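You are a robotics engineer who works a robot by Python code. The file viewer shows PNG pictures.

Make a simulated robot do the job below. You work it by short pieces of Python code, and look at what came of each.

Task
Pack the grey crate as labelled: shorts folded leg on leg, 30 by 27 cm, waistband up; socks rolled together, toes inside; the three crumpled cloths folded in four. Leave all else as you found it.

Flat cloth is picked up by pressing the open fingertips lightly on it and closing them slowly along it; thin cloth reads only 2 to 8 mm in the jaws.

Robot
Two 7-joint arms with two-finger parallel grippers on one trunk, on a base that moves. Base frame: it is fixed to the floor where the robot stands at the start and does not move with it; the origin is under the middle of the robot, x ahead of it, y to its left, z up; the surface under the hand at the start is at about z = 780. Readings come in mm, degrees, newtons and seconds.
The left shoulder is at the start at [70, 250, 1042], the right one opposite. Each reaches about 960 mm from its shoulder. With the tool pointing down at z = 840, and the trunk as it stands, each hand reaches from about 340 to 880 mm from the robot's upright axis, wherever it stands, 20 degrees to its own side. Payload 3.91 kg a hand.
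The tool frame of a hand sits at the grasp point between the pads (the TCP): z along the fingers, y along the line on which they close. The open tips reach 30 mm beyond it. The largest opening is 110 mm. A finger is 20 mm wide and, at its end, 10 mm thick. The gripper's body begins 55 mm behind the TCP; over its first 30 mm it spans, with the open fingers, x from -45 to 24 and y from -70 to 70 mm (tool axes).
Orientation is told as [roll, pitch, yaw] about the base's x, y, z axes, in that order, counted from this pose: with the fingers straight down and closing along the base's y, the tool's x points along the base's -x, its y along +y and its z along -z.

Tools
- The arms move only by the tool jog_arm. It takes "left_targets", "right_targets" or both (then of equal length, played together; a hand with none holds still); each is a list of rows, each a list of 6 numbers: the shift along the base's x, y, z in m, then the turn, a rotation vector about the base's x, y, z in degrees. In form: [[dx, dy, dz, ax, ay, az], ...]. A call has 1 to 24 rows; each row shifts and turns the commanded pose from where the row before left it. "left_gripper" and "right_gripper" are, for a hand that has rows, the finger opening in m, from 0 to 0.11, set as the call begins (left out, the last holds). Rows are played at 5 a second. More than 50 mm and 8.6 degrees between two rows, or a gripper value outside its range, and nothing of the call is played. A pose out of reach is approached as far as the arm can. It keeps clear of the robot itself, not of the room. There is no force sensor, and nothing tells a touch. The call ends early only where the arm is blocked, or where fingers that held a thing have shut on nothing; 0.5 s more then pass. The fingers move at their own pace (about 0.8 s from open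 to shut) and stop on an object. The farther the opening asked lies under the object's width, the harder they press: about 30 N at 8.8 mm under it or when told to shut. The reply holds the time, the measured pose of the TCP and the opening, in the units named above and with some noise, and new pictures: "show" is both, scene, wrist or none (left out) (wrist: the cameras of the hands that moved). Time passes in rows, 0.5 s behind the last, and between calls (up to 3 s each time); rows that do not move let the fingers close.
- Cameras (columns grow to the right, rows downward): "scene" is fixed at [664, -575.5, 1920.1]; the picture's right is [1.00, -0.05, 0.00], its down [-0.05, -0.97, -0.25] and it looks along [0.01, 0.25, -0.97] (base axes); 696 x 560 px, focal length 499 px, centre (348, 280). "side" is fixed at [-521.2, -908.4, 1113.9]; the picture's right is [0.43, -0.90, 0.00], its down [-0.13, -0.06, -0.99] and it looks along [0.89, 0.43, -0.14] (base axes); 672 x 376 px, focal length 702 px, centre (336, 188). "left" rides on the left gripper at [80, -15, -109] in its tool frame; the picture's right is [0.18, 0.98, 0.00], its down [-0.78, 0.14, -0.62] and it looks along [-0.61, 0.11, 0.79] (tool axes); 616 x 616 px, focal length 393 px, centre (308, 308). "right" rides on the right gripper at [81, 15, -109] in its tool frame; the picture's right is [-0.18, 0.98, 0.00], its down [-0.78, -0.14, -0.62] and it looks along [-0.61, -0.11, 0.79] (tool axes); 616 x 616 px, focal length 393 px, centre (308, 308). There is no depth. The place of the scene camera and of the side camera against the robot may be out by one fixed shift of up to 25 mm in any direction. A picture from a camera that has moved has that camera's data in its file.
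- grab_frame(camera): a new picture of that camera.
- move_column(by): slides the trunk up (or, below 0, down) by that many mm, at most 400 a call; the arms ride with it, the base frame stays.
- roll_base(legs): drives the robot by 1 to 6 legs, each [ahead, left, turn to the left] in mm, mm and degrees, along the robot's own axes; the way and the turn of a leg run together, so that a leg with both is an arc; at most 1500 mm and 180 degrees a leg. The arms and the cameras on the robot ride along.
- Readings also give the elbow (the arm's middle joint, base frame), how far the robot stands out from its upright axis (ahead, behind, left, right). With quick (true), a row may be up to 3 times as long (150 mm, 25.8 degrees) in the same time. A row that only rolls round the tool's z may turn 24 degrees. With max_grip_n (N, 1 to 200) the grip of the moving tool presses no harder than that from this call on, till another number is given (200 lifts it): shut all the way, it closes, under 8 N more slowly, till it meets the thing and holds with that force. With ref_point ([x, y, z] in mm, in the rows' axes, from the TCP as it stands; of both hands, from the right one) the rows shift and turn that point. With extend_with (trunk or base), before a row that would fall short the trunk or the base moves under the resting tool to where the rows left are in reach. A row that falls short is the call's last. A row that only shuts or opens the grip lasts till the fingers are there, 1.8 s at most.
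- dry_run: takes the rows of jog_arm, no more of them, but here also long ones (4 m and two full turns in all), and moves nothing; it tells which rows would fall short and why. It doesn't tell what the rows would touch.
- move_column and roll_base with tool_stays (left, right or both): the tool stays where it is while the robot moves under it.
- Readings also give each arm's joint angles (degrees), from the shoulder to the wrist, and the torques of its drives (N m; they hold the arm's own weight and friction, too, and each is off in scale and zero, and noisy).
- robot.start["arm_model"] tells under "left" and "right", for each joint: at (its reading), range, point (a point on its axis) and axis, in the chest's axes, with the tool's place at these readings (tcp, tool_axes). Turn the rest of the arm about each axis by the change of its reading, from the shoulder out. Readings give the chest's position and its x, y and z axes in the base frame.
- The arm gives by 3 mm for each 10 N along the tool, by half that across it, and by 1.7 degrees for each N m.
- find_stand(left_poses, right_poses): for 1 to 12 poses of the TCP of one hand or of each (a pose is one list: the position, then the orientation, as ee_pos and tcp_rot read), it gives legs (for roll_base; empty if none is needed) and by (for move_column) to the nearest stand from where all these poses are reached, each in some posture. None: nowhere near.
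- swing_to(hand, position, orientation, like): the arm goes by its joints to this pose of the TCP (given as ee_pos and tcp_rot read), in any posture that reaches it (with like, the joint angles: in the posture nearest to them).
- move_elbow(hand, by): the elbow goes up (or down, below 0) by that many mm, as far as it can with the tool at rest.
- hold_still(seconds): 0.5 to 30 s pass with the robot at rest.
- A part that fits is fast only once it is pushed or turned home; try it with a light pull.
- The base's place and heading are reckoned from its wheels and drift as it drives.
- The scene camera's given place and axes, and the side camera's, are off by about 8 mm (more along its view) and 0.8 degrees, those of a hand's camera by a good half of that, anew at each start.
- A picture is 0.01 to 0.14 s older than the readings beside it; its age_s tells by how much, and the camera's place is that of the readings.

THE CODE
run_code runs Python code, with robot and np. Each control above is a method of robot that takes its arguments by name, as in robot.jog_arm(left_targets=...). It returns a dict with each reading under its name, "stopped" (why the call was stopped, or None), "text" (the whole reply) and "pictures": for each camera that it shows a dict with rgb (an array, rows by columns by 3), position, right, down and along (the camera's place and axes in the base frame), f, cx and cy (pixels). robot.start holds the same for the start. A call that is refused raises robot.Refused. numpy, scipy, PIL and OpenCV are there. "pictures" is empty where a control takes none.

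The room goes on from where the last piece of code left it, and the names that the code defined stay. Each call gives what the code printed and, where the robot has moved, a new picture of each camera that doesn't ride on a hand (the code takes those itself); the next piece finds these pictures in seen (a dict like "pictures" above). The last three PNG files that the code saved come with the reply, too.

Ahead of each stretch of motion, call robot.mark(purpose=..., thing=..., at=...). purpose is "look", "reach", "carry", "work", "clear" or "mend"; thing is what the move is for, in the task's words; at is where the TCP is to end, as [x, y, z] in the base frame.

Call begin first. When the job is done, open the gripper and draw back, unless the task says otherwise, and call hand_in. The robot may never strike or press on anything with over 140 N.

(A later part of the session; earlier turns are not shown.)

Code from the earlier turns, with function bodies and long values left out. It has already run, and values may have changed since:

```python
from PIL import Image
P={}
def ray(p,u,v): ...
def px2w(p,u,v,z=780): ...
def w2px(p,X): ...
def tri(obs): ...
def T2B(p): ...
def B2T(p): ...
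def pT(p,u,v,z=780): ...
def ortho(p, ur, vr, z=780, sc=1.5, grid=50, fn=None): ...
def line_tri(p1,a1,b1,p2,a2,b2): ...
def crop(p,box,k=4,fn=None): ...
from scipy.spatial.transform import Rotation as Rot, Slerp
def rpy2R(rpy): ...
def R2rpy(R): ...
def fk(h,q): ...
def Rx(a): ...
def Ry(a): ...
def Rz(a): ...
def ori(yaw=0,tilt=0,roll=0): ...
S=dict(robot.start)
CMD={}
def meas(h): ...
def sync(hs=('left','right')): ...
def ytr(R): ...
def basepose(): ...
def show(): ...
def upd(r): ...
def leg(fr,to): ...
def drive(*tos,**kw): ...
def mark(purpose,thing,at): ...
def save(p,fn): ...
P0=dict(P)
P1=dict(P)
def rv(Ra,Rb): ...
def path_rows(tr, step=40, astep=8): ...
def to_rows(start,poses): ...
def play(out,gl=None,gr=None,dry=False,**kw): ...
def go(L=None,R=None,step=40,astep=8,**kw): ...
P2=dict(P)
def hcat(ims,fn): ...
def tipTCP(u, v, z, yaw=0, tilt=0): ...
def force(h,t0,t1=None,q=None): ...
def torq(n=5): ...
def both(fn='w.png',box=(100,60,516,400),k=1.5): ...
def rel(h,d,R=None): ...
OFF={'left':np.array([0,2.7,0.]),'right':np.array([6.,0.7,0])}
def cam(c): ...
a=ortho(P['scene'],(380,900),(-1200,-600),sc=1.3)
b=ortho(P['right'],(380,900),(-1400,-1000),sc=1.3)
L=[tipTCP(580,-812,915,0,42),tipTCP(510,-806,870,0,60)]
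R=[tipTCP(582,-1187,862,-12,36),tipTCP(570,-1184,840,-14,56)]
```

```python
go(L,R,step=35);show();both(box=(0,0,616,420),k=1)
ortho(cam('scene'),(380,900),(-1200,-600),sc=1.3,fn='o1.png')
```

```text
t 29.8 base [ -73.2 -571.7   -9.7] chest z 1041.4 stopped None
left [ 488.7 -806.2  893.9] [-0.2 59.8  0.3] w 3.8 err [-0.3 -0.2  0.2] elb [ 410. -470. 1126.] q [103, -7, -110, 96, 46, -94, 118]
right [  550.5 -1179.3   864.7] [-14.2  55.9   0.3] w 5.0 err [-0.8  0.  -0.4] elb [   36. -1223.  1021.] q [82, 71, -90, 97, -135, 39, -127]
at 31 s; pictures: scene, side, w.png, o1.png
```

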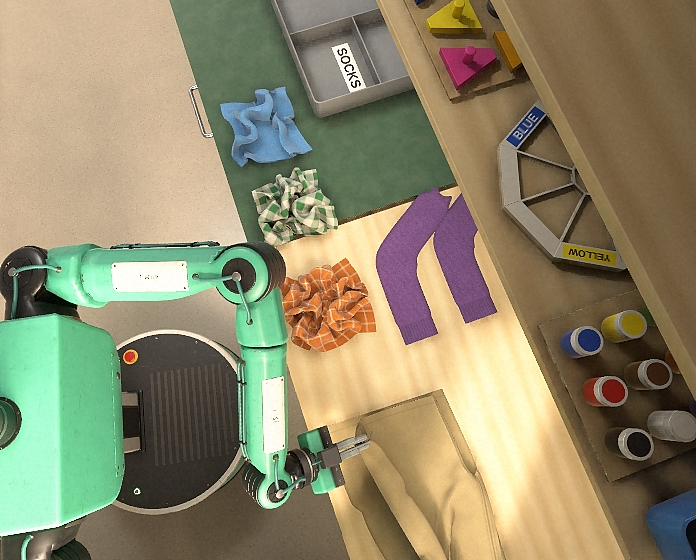

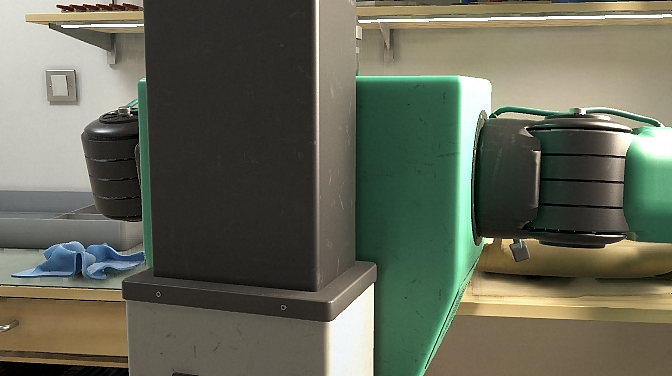

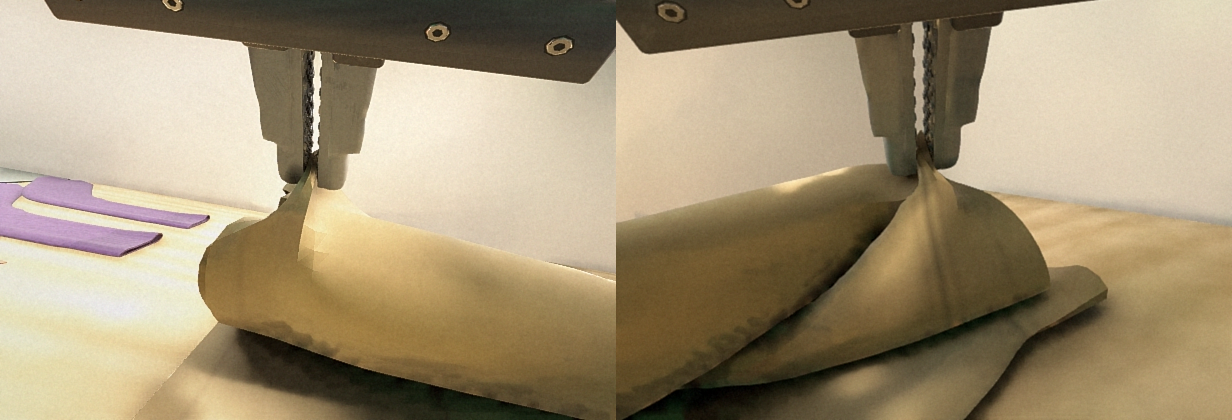

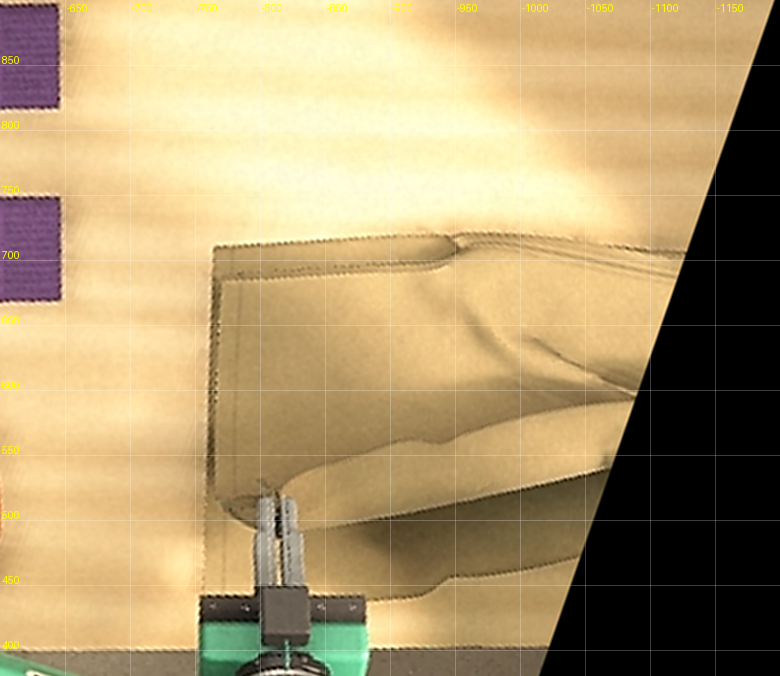

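```python
mark('work','shorts',[500,-806,860])
L=[tipTCP(590,-808,930,0,60)];R=[tipTCP(630,-1186,872,-14,58)]
go(L,R,step=30);show();both(box=(0,0,616,420),k=1)
ortho(cam('scene'),(380,900),(-1200,-600),sc=1.3,fn='o1.png')
```

```text
t 33.0 base [ -73.2 -571.7   -9.7] chest z 1041.0 stopped None
left [ 569.2 -807.6  952.8] [-0.2 59.9  0.4] w 3.8 err [ 0.2  0.4 -0.9] elb [ 411. -448. 1149.] q [106, -4, -107, 86, 48, -86, 107]
right [  610.3 -1180.5   896.4] [-13.6  58.   -0.5] w 5.0 err [-0.2  0.6  0. ] elb [   87. -1209.  1023.] q [84, 64, -88, 88, -132, 39, -132]
at 33 s; pictures: scene, side, w.png, o1.png
```

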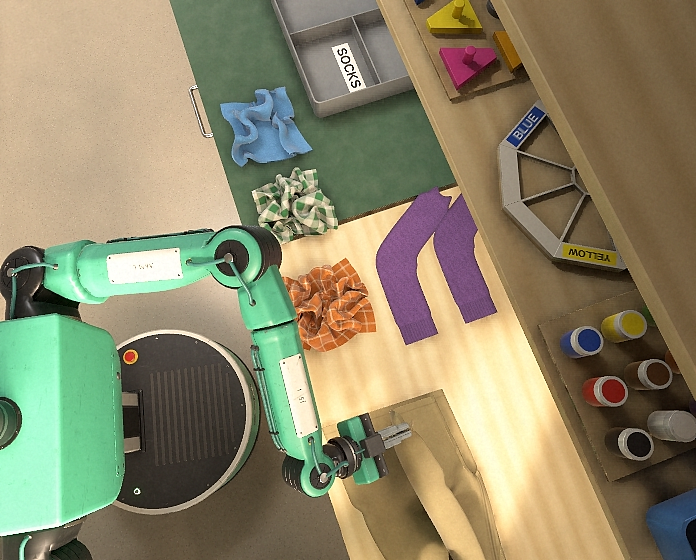

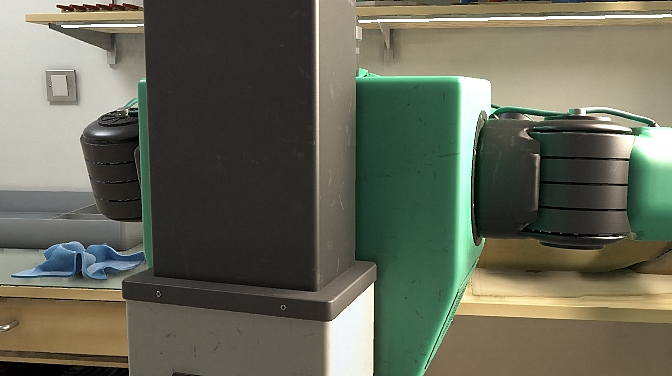

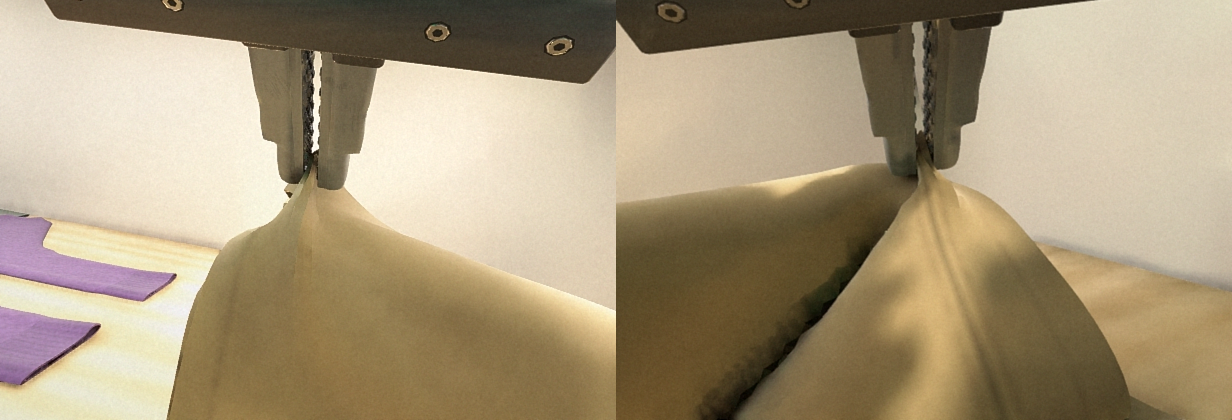

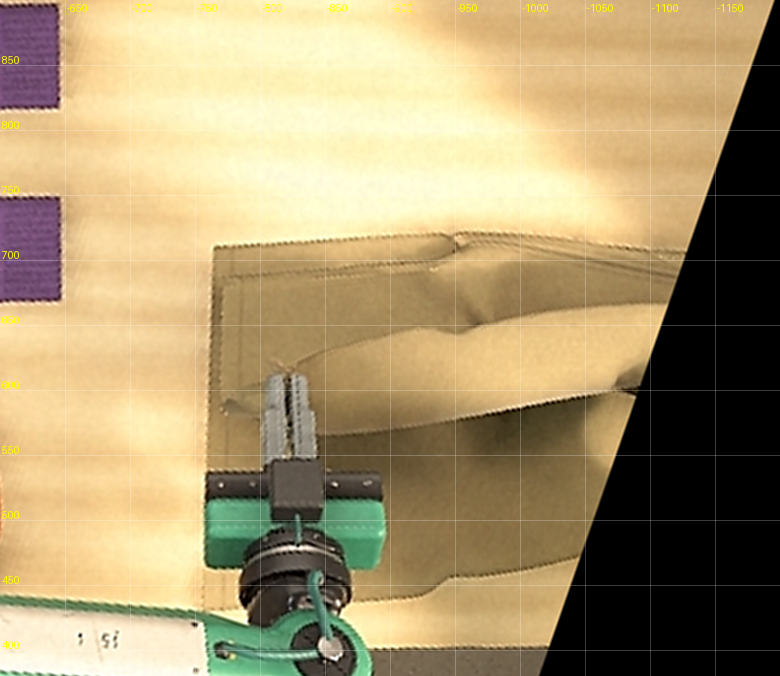

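```python
mark('mend','shorts',[720,-815,1055])
L=[tipTCP(680,-812,995,0,62),tipTCP(745,-815,1032,0,65)];R=[tipTCP(700,-1190,920,-14,60),tipTCP(750,-1192,945,-14,62)]
go(L,R,dry=True)
go(L,R,step=35);show();both(box=(0,0,616,420),k=1)
ortho(cam('scene'),(380,900),(-1200,-600),sc=1.3,fn='o1.png')
```

```text
dry 5 every row is in reach
t 35.2 base [ -73.2 -571.7   -9.7] chest z 1041.1 stopped None
left [ 722.5 -814.2 1053.4] [-0.4 65.   0.4] w 3.8 err [ 0.5  0.8 -0.3] elb [ 401. -471. 1159.] q [108, -7, -106, 56, 50, -70, 86]
right [  728.7 -1186.3   967.9] [-14.   62.2  -0.2] w 5.0 err [-0.2  0.4 -0. ] elb [  191. -1155.  1046.] q [91, 47, -88, 62, -121, 35, -145]
at 36 s; pictures: scene, side, w.png, o1.png
```

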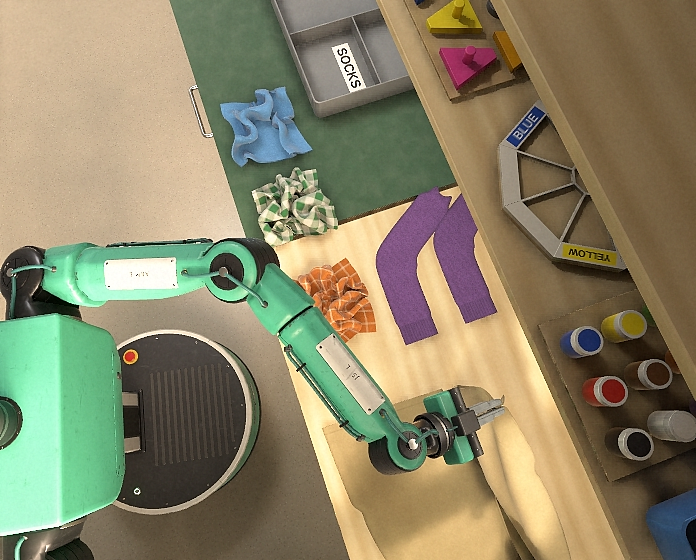

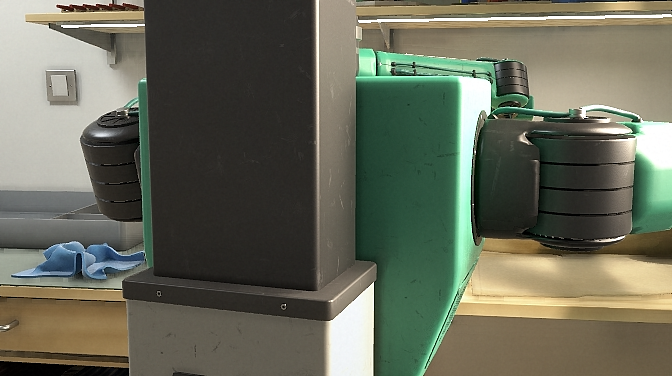

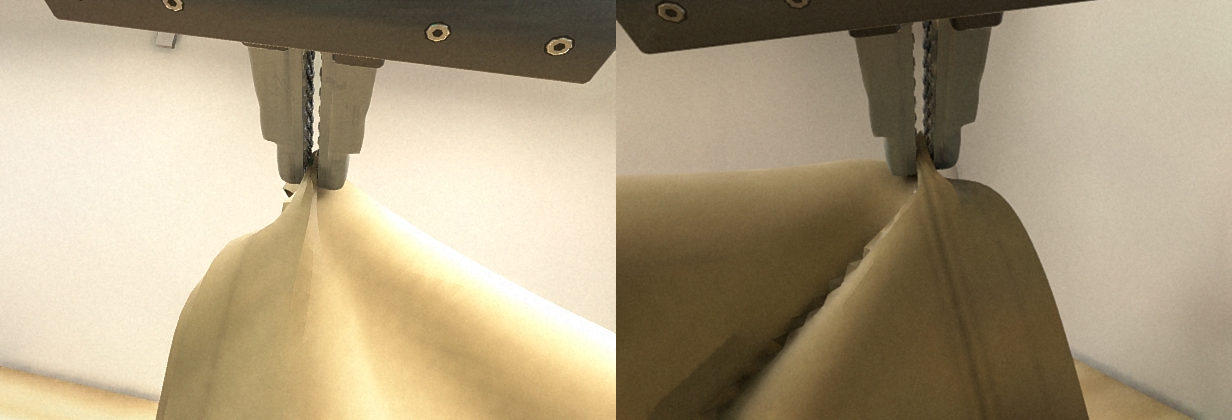

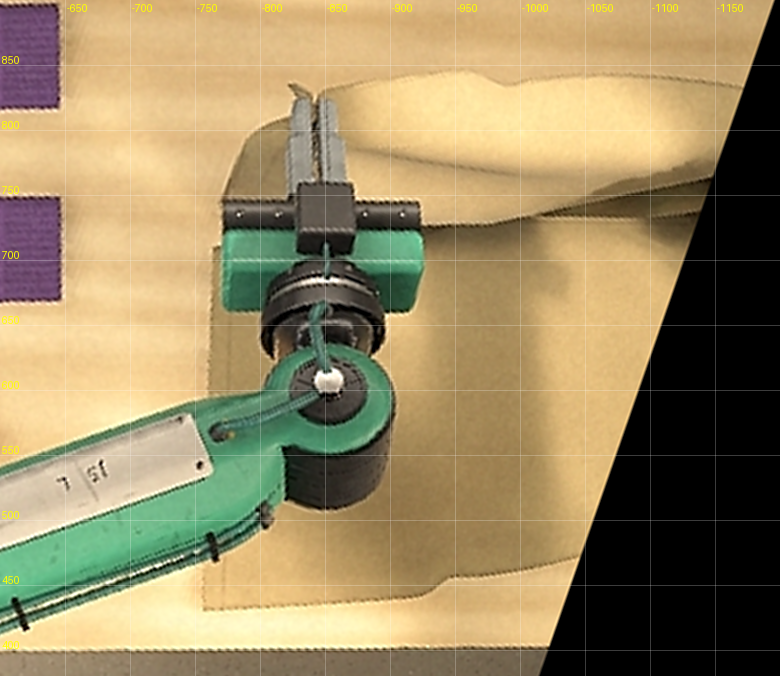

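```python
mark('work','shorts',[560,-806,890])
L=[tipTCP(712,-812,985,0,65),tipTCP(650,-809,930,0,65),tipTCP(575,-806,875,0,65)];R=[tipTCP(725,-1190,905,-14,62),tipTCP(685,-1188,872,-14,62),tipTCP(640,-1186,845,-14,62)]
go(L,R,step=30);show();both(box=(0,0,616,420),k=1)
ortho(cam('scene'),(380,900),(-1200,-600),sc=1.3,fn='o1.png')
```

```text
t 39.2 base [ -73.2 -571.7   -9.7] chest z 1042.3 stopped None
left [ 552.3 -806.4  896.4] [-0.3 65.   0.2] w 3.8 err [ 0.2 -0.4 -0.3] elb [ 415. -462. 1118.] q [102, -6, -112, 89, 40, -89, 114]
right [  618.7 -1180.8   867.7] [-14.2  61.9   0.2] w 5.0 err [-0.1 -0.1 -0.2] elb [   91. -1206.  1005.] q [79, 63, -87, 86, -143, 34, -124]
at 40 s; pictures: scene, side, w.png, o1.png
```

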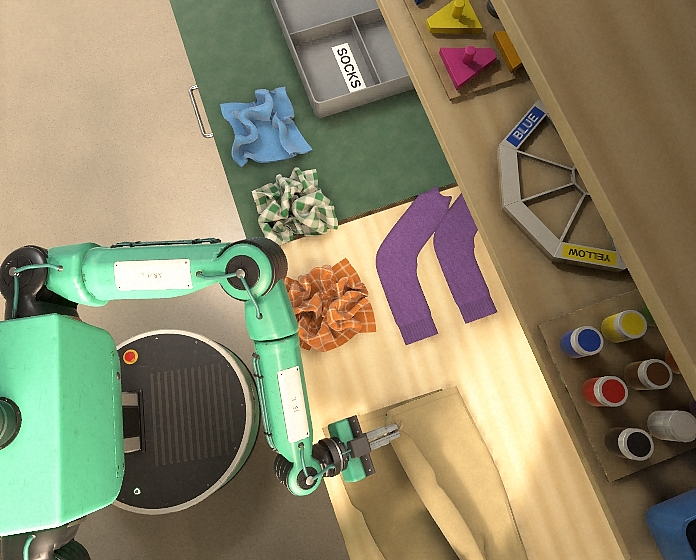

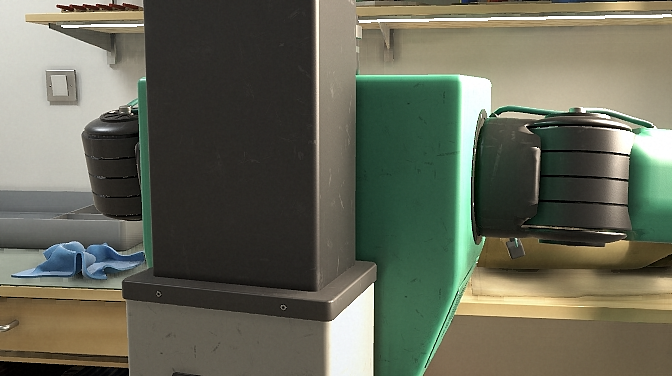

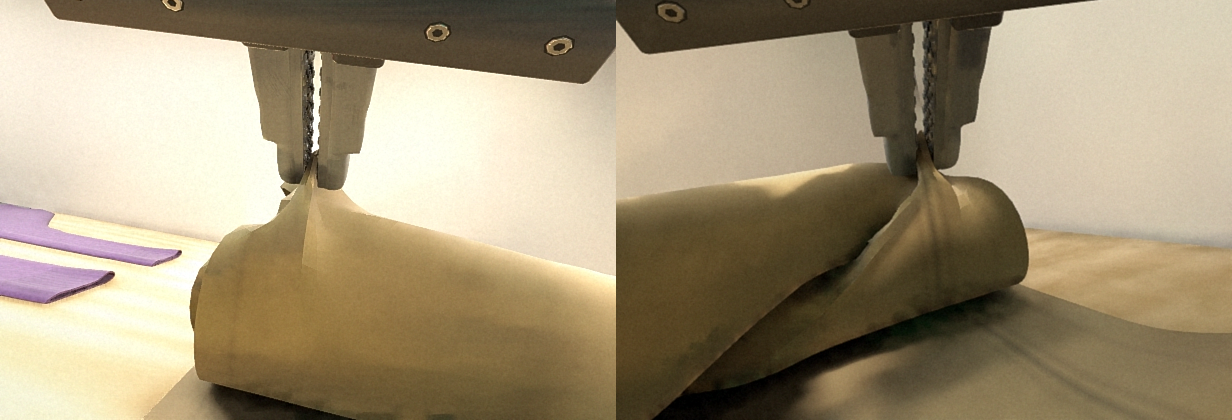

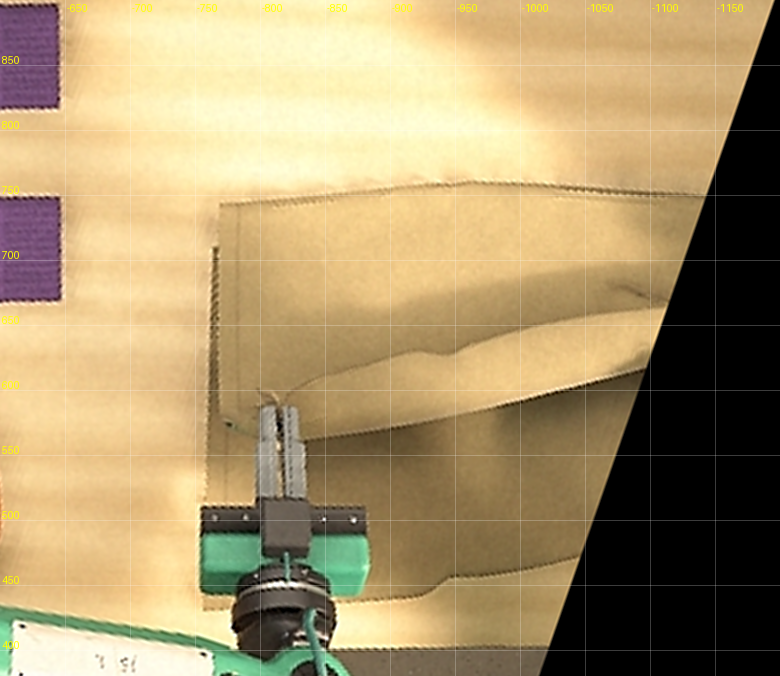

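```python
L=[tipTCP(536,-805,868,0,68)];R=[tipTCP(610,-1185,843,-14,64)]
go(L,R,step=15);show();both(box=(0,0,616,420),k=1)
ortho(cam('scene'),(380,900),(-1200,-600),sc=1.3,fn='o1.png')
```

```text
t 40.6 base [ -73.2 -571.7   -9.7] chest z 1042.0 stopped None
left [ 511.9 -805.1  889. ] [-0.7 67.9  0.5] w 3.8 err [-0.  -0.1  0.5] elb [ 410. -474. 1119.] q [102, -8, -114, 94, 38, -94, 120]
right [  588.1 -1179.6   864.7] [-13.9  64.    0.1] w 5.0 err [-0.  -0.1 -0.4] elb [   60. -1216.  1002.] q [76, 67, -85, 92, -149, 34, -118]
at 41 s; pictures: scene, side, w.png, o1.png
```

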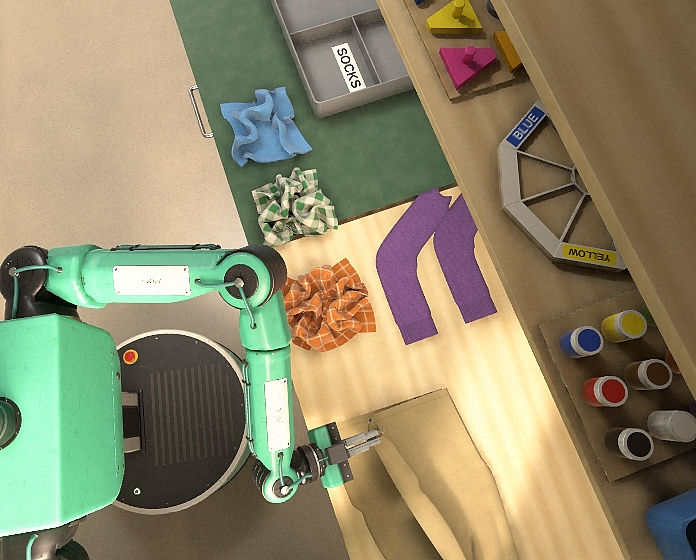

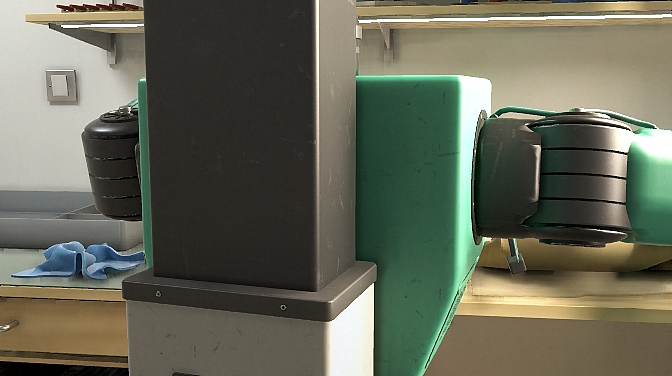

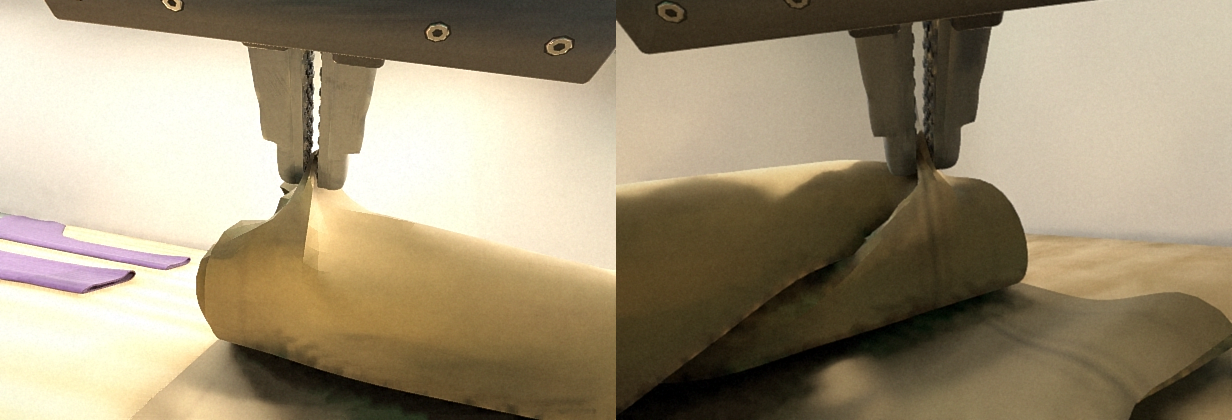

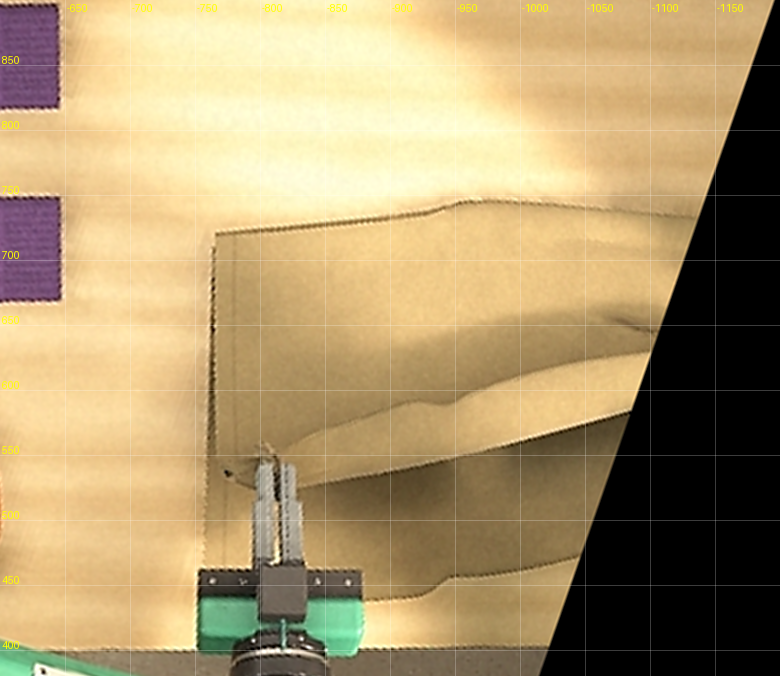

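```python
go([rel('left',[-11,0,-2])],[rel('right',[-4,0,0])])
mark('clear','shorts',CMD['left'][0]+[-50,0,70])
go([rel('left',[-8,0,0]),rel('left',[-30,0,12]),rel('left',[-50,0,70])],[rel('right',[-8,0,0]),rel('right',[-25,2,15]),rel('right',[-35,20,80])],gl=50,gr=50,step=30);show()
both(box=(0,0,616,420),k=1)
ortho(cam('scene'),(380,900),(-1200,-600),sc=1.3,fn='o1.png')
```

```text
t 43.2 base [ -73.2 -571.7   -9.7] chest z 1041.2 stopped None
left [ 450.5 -805.3  957. ] [-0.4 68.1  0.3] w 49.8 err [-0.4 -0.3  0.5] elb [ 399. -478. 1157.] q [108, -8, -106, 102, 44, -103, 119]
right [  548.7 -1159.3   944.5] [-14.1  63.8   0.3] w 49.8 err [-0.3  0.2 -0.6] elb [   26. -1226.  1026.] q [83, 73, -82, 103, -140, 43, -124]
at 43 s; pictures: scene, side, w.png, o1.png
```

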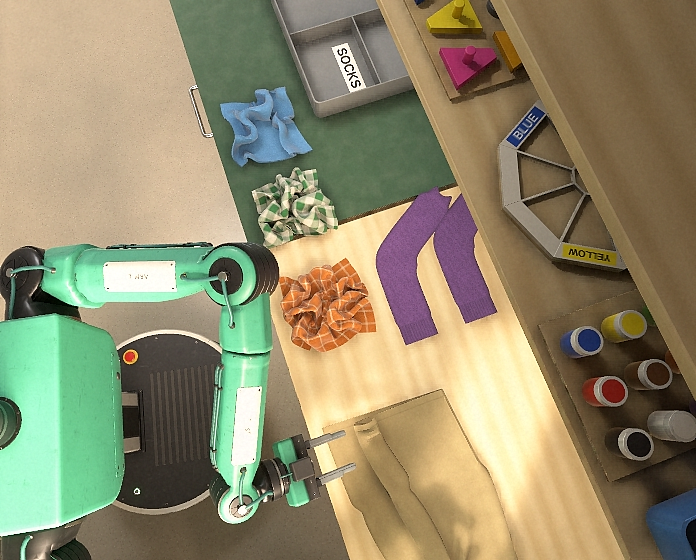

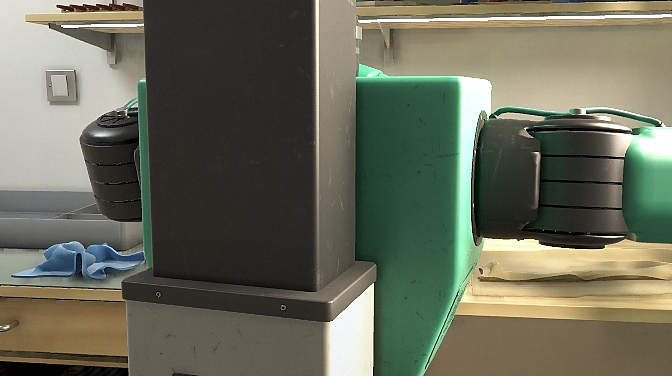

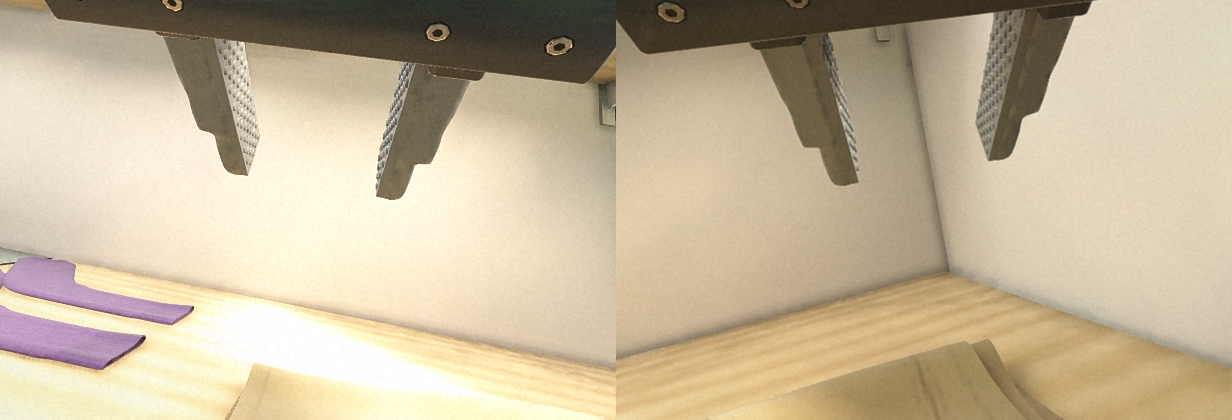

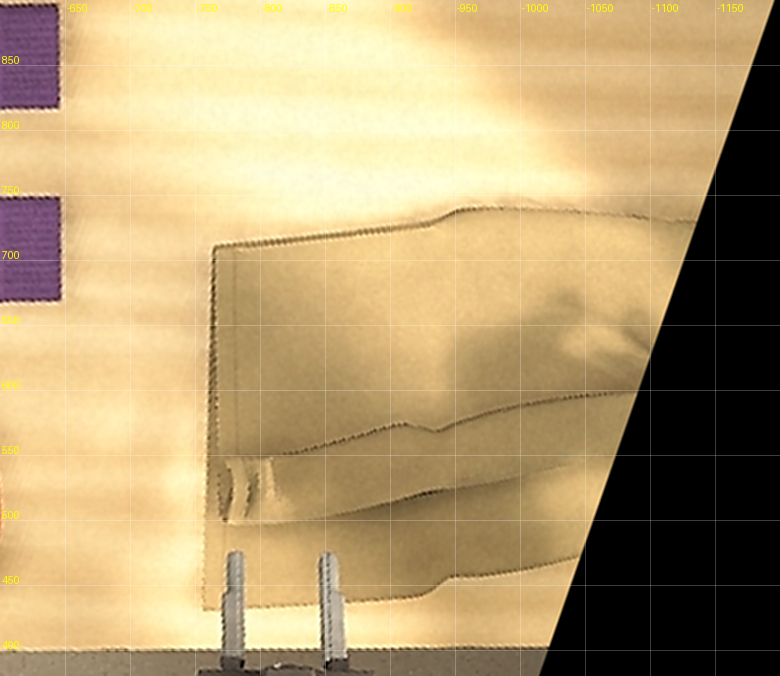

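```python
mark('mend','shorts',[540,-790,890])
r=drive((25,-578,-10));show()
L=[([540,-790,890],ori(-90,0))];R=[([630,-1170,910],ori(-90,0))]
go(L,R,dry=True)
```

```text
t 45.0 base [  24.6 -582.7  -10.2] chest z 1041.1 stopped None
left [ 546.9 -812.6  957.3] [-0.6 68.1  0.2] w 49.8 err [0. 0. 0.] elb [ 496. -486. 1157.] q [108, -8, -106, 102, 44, -103, 119]
right [  643.3 -1167.4   944.9] [-14.3  63.8   0.3] w 49.8 err [0. 0. 0.] elb [  121. -1232.  1026.] q [83, 73, -82, 103, -140, 43, -124]
dry 14 every row is in reach
at 45 s; pictures: scene, side
```

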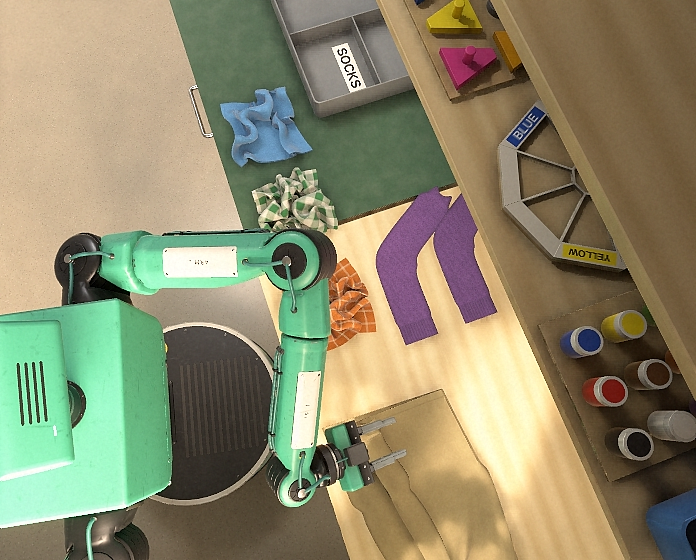

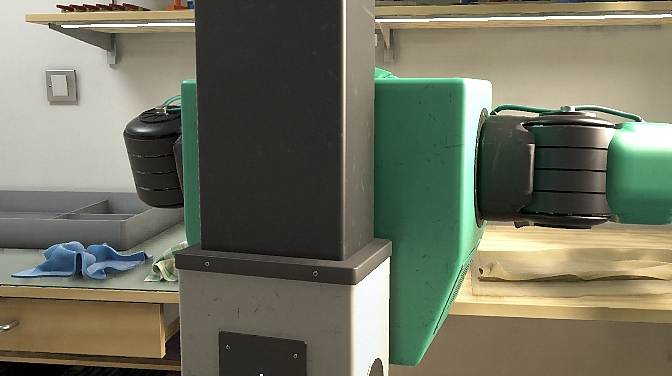

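```python
go(L,R);show()
def full(fn='w.png',hs=('left','right')):
    hcat([Image.fromarray(cam(h)['rgb']).crop((0,0,616,430)).rotate(180).resize((770,538),Image.LANCZOS) for h in hs],fn)
full()
a=ortho(P['left'],(380,760),(-980,-680),z=784,sc=2);b=ortho(P['right'],(420,800),(-1350,-1050),z=784,sc=2);hcat([a,b],'o1.png')
```

```text
t 48.9 base [  24.6 -582.7  -10.2] chest z 1041.2 stopped None
left [ 541.  -790.1  889.1] [-90.    0.1  -0.1] w 49.8 err [ 1.  -0.1 -0.9] elb [ 525. -418. 1117.] q [101, 2, -98, 85, 102, -84, 1]
right [  630.  -1170.1   908.6] [-90.    0.1  -0.1] w 49.8 err [-0.  -0.1 -1.4] elb [  262. -1179.  1035.] q [88, 51, -75, 67, -97, 101, -85]
at 49 s; pictures: scene, side, w.png, o1.png
```

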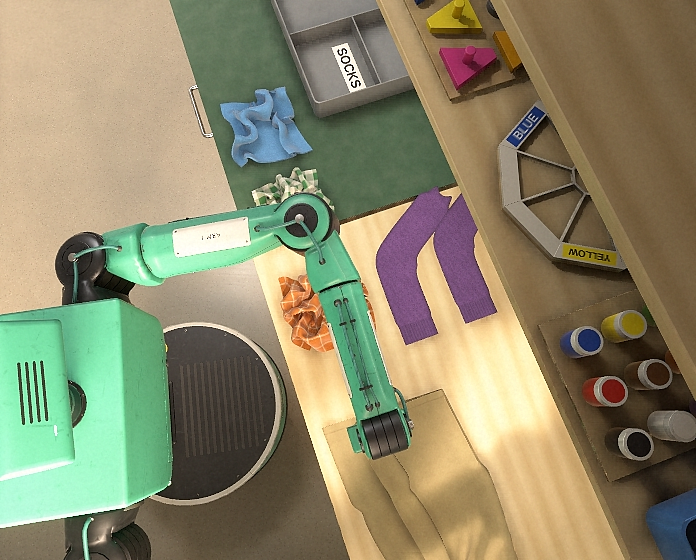

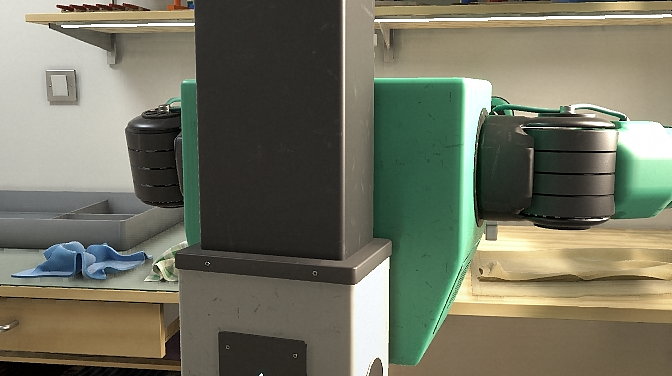

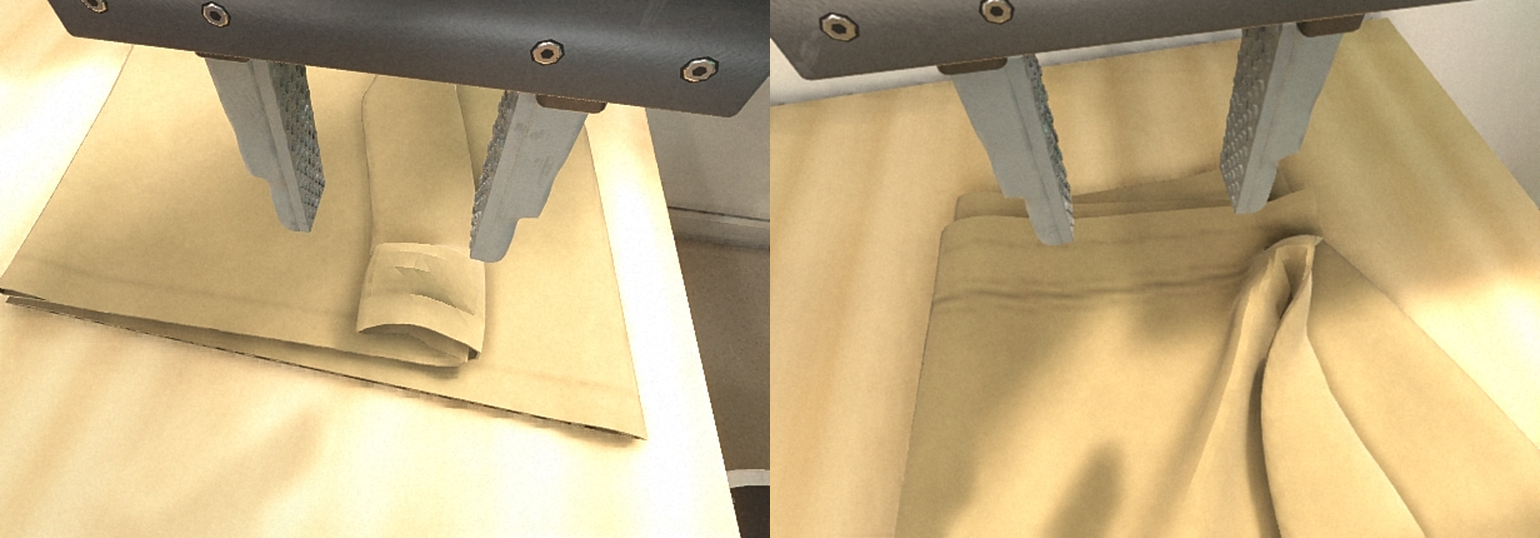

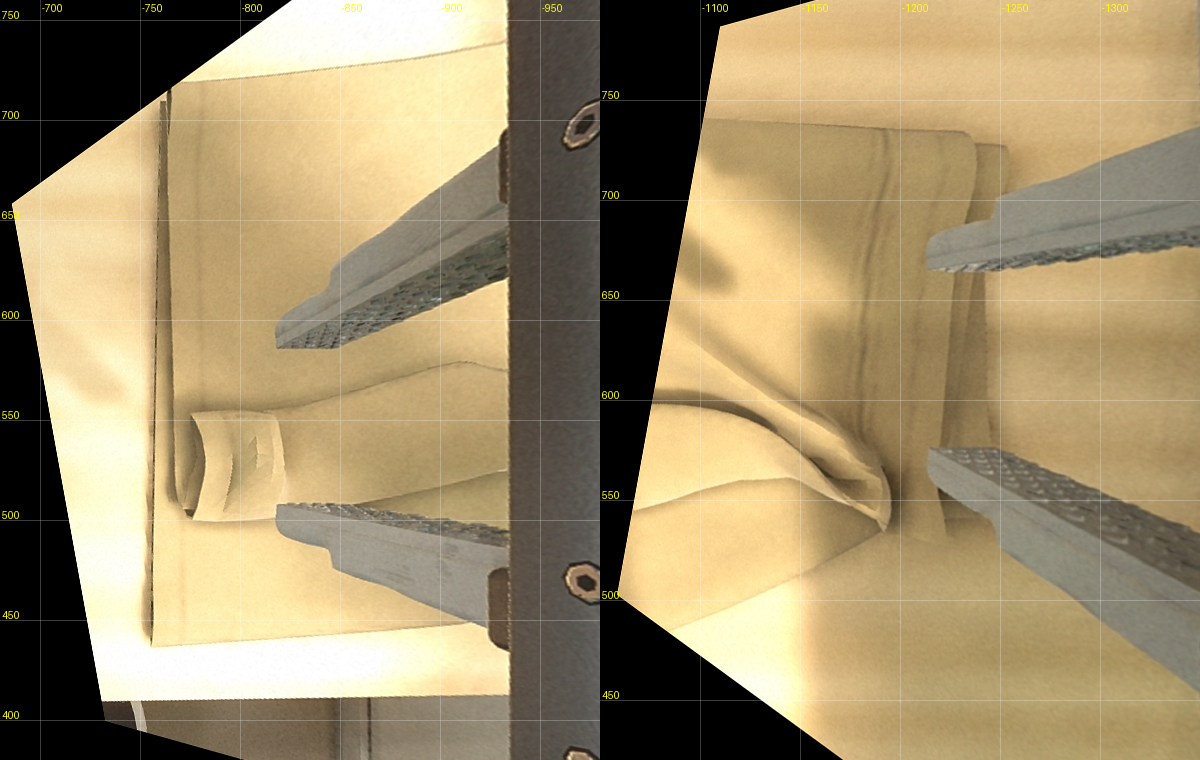

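```python
def padTCP(u,v,z,yaw,tilt,roll,w,side):
    # TCP for the pad's tip edge of the finger on tool-y side (+1/-1) to be at (u,v,z)
    R=ori(yaw,tilt,roll);return np.array([u,v,z])-(R[:,2]*30+R[:,1]*side*w/2),R
print(ori(-90,0,-7)[:,1],ori(-90,0,-7)[:,2])
fl=lambda u,v,z:padTCP(u,v,z,-90,0,-7,110,1)
mark('mend','shorts',fl(575,-822,786)[0])
L=[fl(585,-815,830),fl(578,-822,800),fl(574,-822,785.5)+(10,)];R=[fl(635,-1080,835),fl(622,-1055,800),fl(618,-1055,785.5)+(10,)]
go(L,R,gl=110,gr=110)
go([fl(520,-822,785.5)],[fl(564,-1055,785.5)],step=14);show();full()
ortho(cam('scene'),(380,800),(-1200,-700),sc=1.3,fn='o1.png')
```

```text
[ 1.   0.  -0.1] [-0.1 -0.  -1. ]
t 52.5 base [  24.6 -582.7  -10.2] chest z 1041.3 stopped None
left [ 469.5 -821.9  821. ] [-90.    0.1  -7. ] w 109.8 err [ 0.5  0.1 -1. ] elb [ 523. -455. 1071.] q [95, -3, -100, 86, 102, -79, 7]
right [  513.  -1054.8   821.6] [-90.   -0.1  -6.7] w 110.1 err [-0.1  0.2 -0.4] elb [  196. -1209.  1000.] q [78, 61, -78, 100, -93, 98, -62]
at 52 s; pictures: scene, side, w.png, o1.png
```

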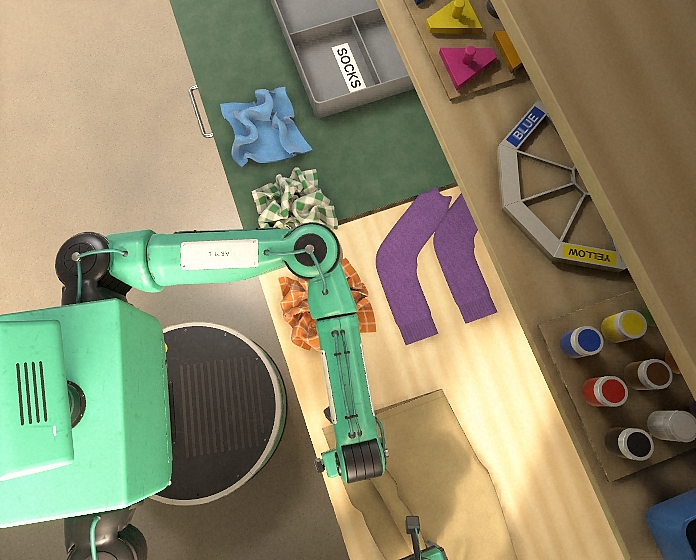

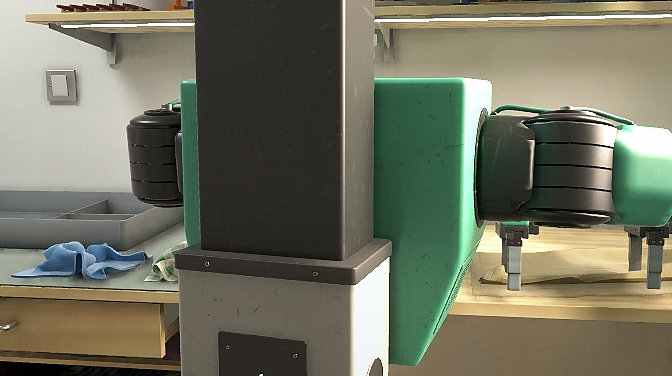

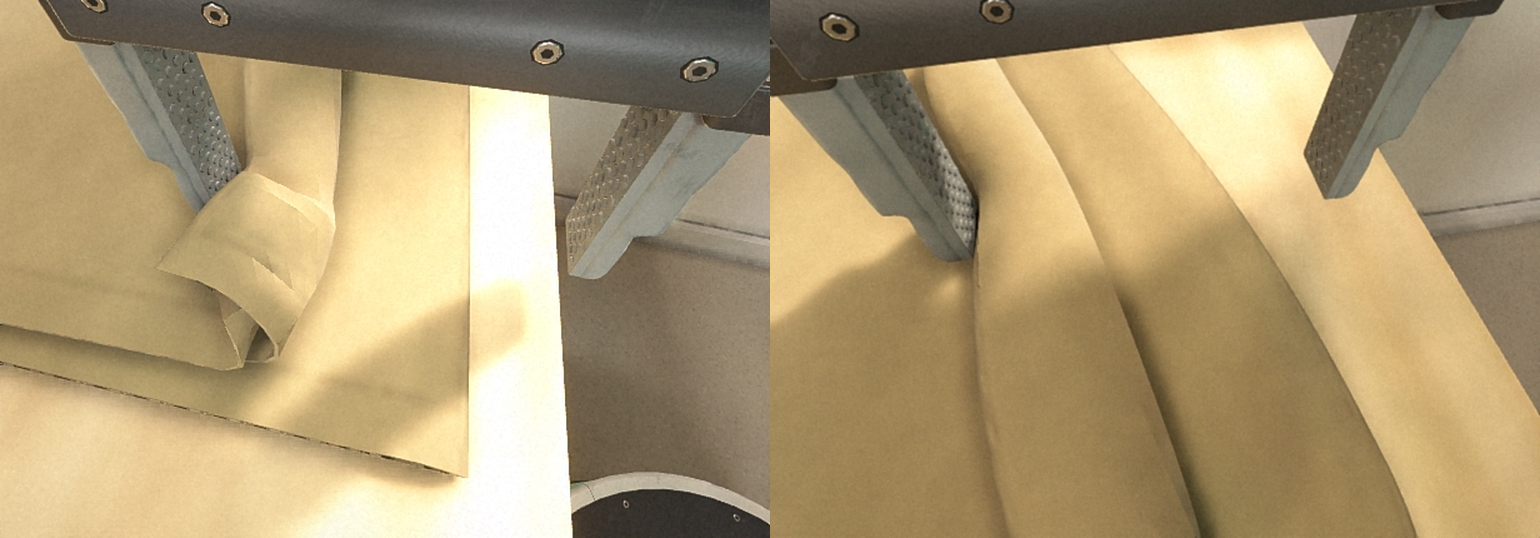

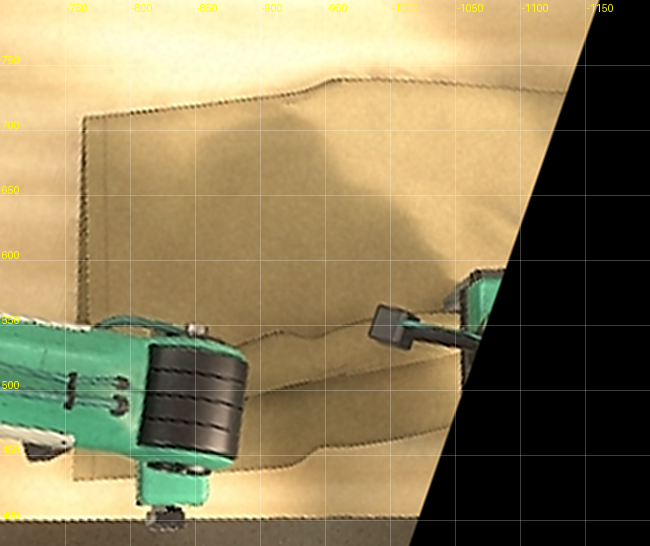

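```python
go([fl(425,-820,785.5)],[fl(469,-1053,785.5)],step=18);show();full()
ortho(cam('scene'),(380,800),(-1200,-700),sc=1.3,fn='o1.png')
```

```text
t 54.2 base [  24.6 -582.7  -10.2] chest z 1042.1 stopped None
left [ 374.6 -820.5  821. ] [-90.    0.1  -7. ] w 109.8 err [ 0.5 -0.5 -1. ] elb [ 517. -473. 1077.] q [96, -6, -99, 98, 101, -77, 21]
right [  417.7 -1052.7   821.2] [-90.   -0.2  -6.8] w 110.1 err [-0.4  0.3 -0.8] elb [  114. -1232.  1011.] q [74, 73, -77, 116, -91, 96, -57]
at 54 s; pictures: scene, side, w.png, o1.png
```

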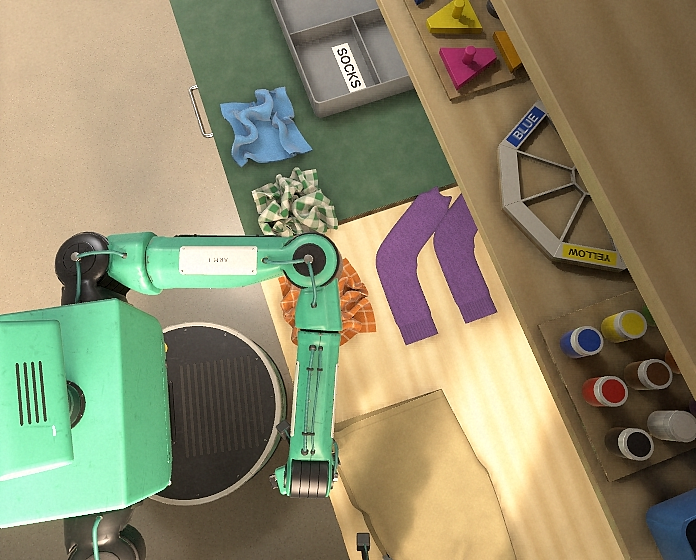

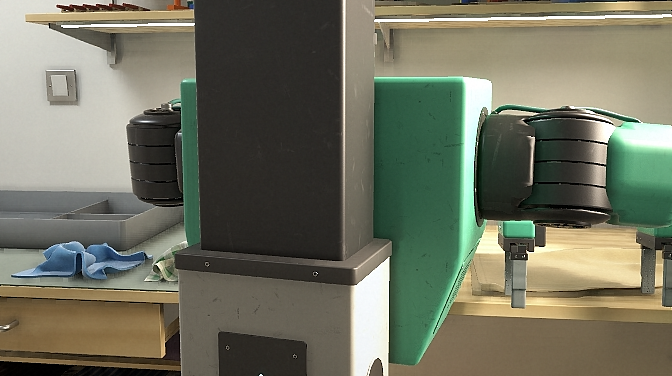

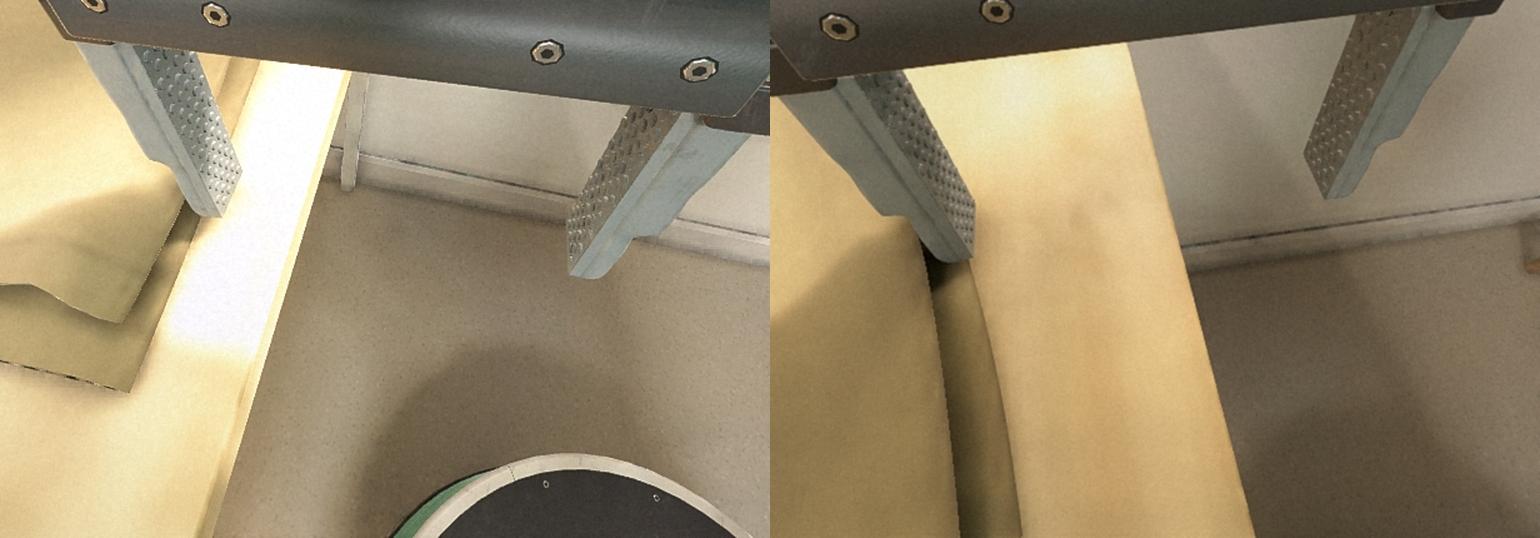

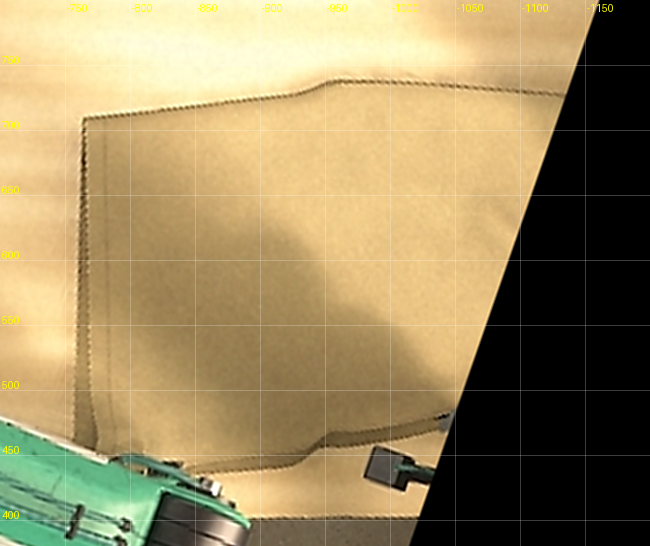

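```python
from scipy.optimize import least_squares
def adj(p,x):
    q=dict(p);R=Rot.from_rotvec(np.radians(x[3:])).as_matrix()
    q['position']=np.array(p['position'])+x[:3]
    for k in('right','down','along'):q[k]=R@np.array(p[k])
    return q
# points of the start picture whose places the hand cameras gave (table frame)
ref=[((346,258),(608,-405,781)),((376,331),(616,-595,781)),((442,389),(713,-765,782)),((323,425),(436,-754,782)),((486,469),(743,-957,781)),((406,345),(670,-649,782)),((438,334),(750,-648,782)),((252,252),(395,-323,779)),((286,87),(613,81,783))]
def res(x):
    q=adj(P0['scene'],x);return np.r_[np.concatenate([w2px(q,T2B(X))-uv for uv,X in ref]),x[:3]/20,x[3:]/.8]
fs=least_squares(res,np.zeros(6));XS=fs.x;print(XS,fs.fun.round(1))
SC=adj(P0['scene'],XS)
ref2=[((470,292),(436,-754,782)),((219,294),(395,-323,779)),((413,260),(670,-649,782)),((415,248),(750,-648,782)),((470,257),(713,-765,782)),((471,224),(1063,-778,782)),((11,276),pT(SC,240,166,783)*0+pT(SC,220,103,783))]
def res2(x):
    q=adj(P0['side'],x);return np.r_[np.concatenate([w2px(q,T2B(X))-uv for uv,X in ref2]),(x[:3]-XS[:3])/10,x[3:]/.8]
fd=least_squares(res2,np.zeros(6));XD=fd.x;print(XD,fd.fun.round(1))
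SD=adj(P0['side'],XD)
X,e=tri([(SC,316,103),(SD,123,221)]);print('near right top',B2T(X),e)
X,e=tri([(SC,290,36),(SD,53,219)]);print('divider near top',B2T(X),e)
X,e=tri([(SC,351,16),(SD,72,214)]);print('divider cross',B2T(X),e)
zt=845
print('near right bottom',pT(SD,124,250,779),'far right bottom',pT(SD,188,219,779))
for zt in (838,845):
  print(zt,'far right top',pT(SD,186,194,zt),'near right top',pT(SD,123,221,zt),'left near rim',pT(SD,0,219,zt),'left far rim',pT(SD,0,191,zt),'divider far',pT(SD,108,200,zt-10))
print('floor thing',pT(P['right'],8,230,0))
crop(P1['side'],(0,175,200,260),7,'o1.png');crop(P2['scene'],(255,0,425,125),6,'o2.png')
```

```text
[ 4.9 14.   6.2 -0.6 -0.8  0.3] [-0.2 -0.9 -0.3 -0.2 -0.3 -0.9  0.1 -0.1  0.8  0.2 -0.2  0.4  0.  -0.2 -1.4  1.5  1.6  0.1  0.2  0.7  0.3 -0.7 -1.   0.4]
[ 7.6 23.7 10.4  0.4  0.  -0.7] [-0.1  1.1 -1.2 -1.5  0.6 -1.2 -0.3  2.1  0.5 -1.4 -0.3  0.2  0.7  0.6  0.3  1.   0.4  0.6  0.  -0.9]
near right top [658.  -28.5 849.4] [array([-0.3, -0.4]), array([0.5, 0.2])]
divider near top [657.3 148.1 858.4] [array([3.5, 5.3]), array([-6. , -3.4])]
divider cross [827.2 190.1 833.4] [array([1. , 1.6]), array([-1.7, -0.9])]
near right bottom [687.5 -12.  779. ] far right bottom [1067.9  -17.6  779. ]
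838 far right top [1134.3   10.9  838. ] near right top [718.6   2.1 838. ] left near rim [710.3 297.6 838. ] left far rim [1136.3  585.8  838. ] divider far [1067.1  212.5  828. ]
845 far right top [1088.5   -6.6  845. ] near right top [683.  -15.2 845. ] left near rim [674.9 273.1 845. ] left far rim [1090.5  554.2  845. ] divider far [1024.4  190.8  835. ]
floor thing [ -631.4 -1328.9     0. ]
at 54 s; pictures: o1.png, o2.png
```

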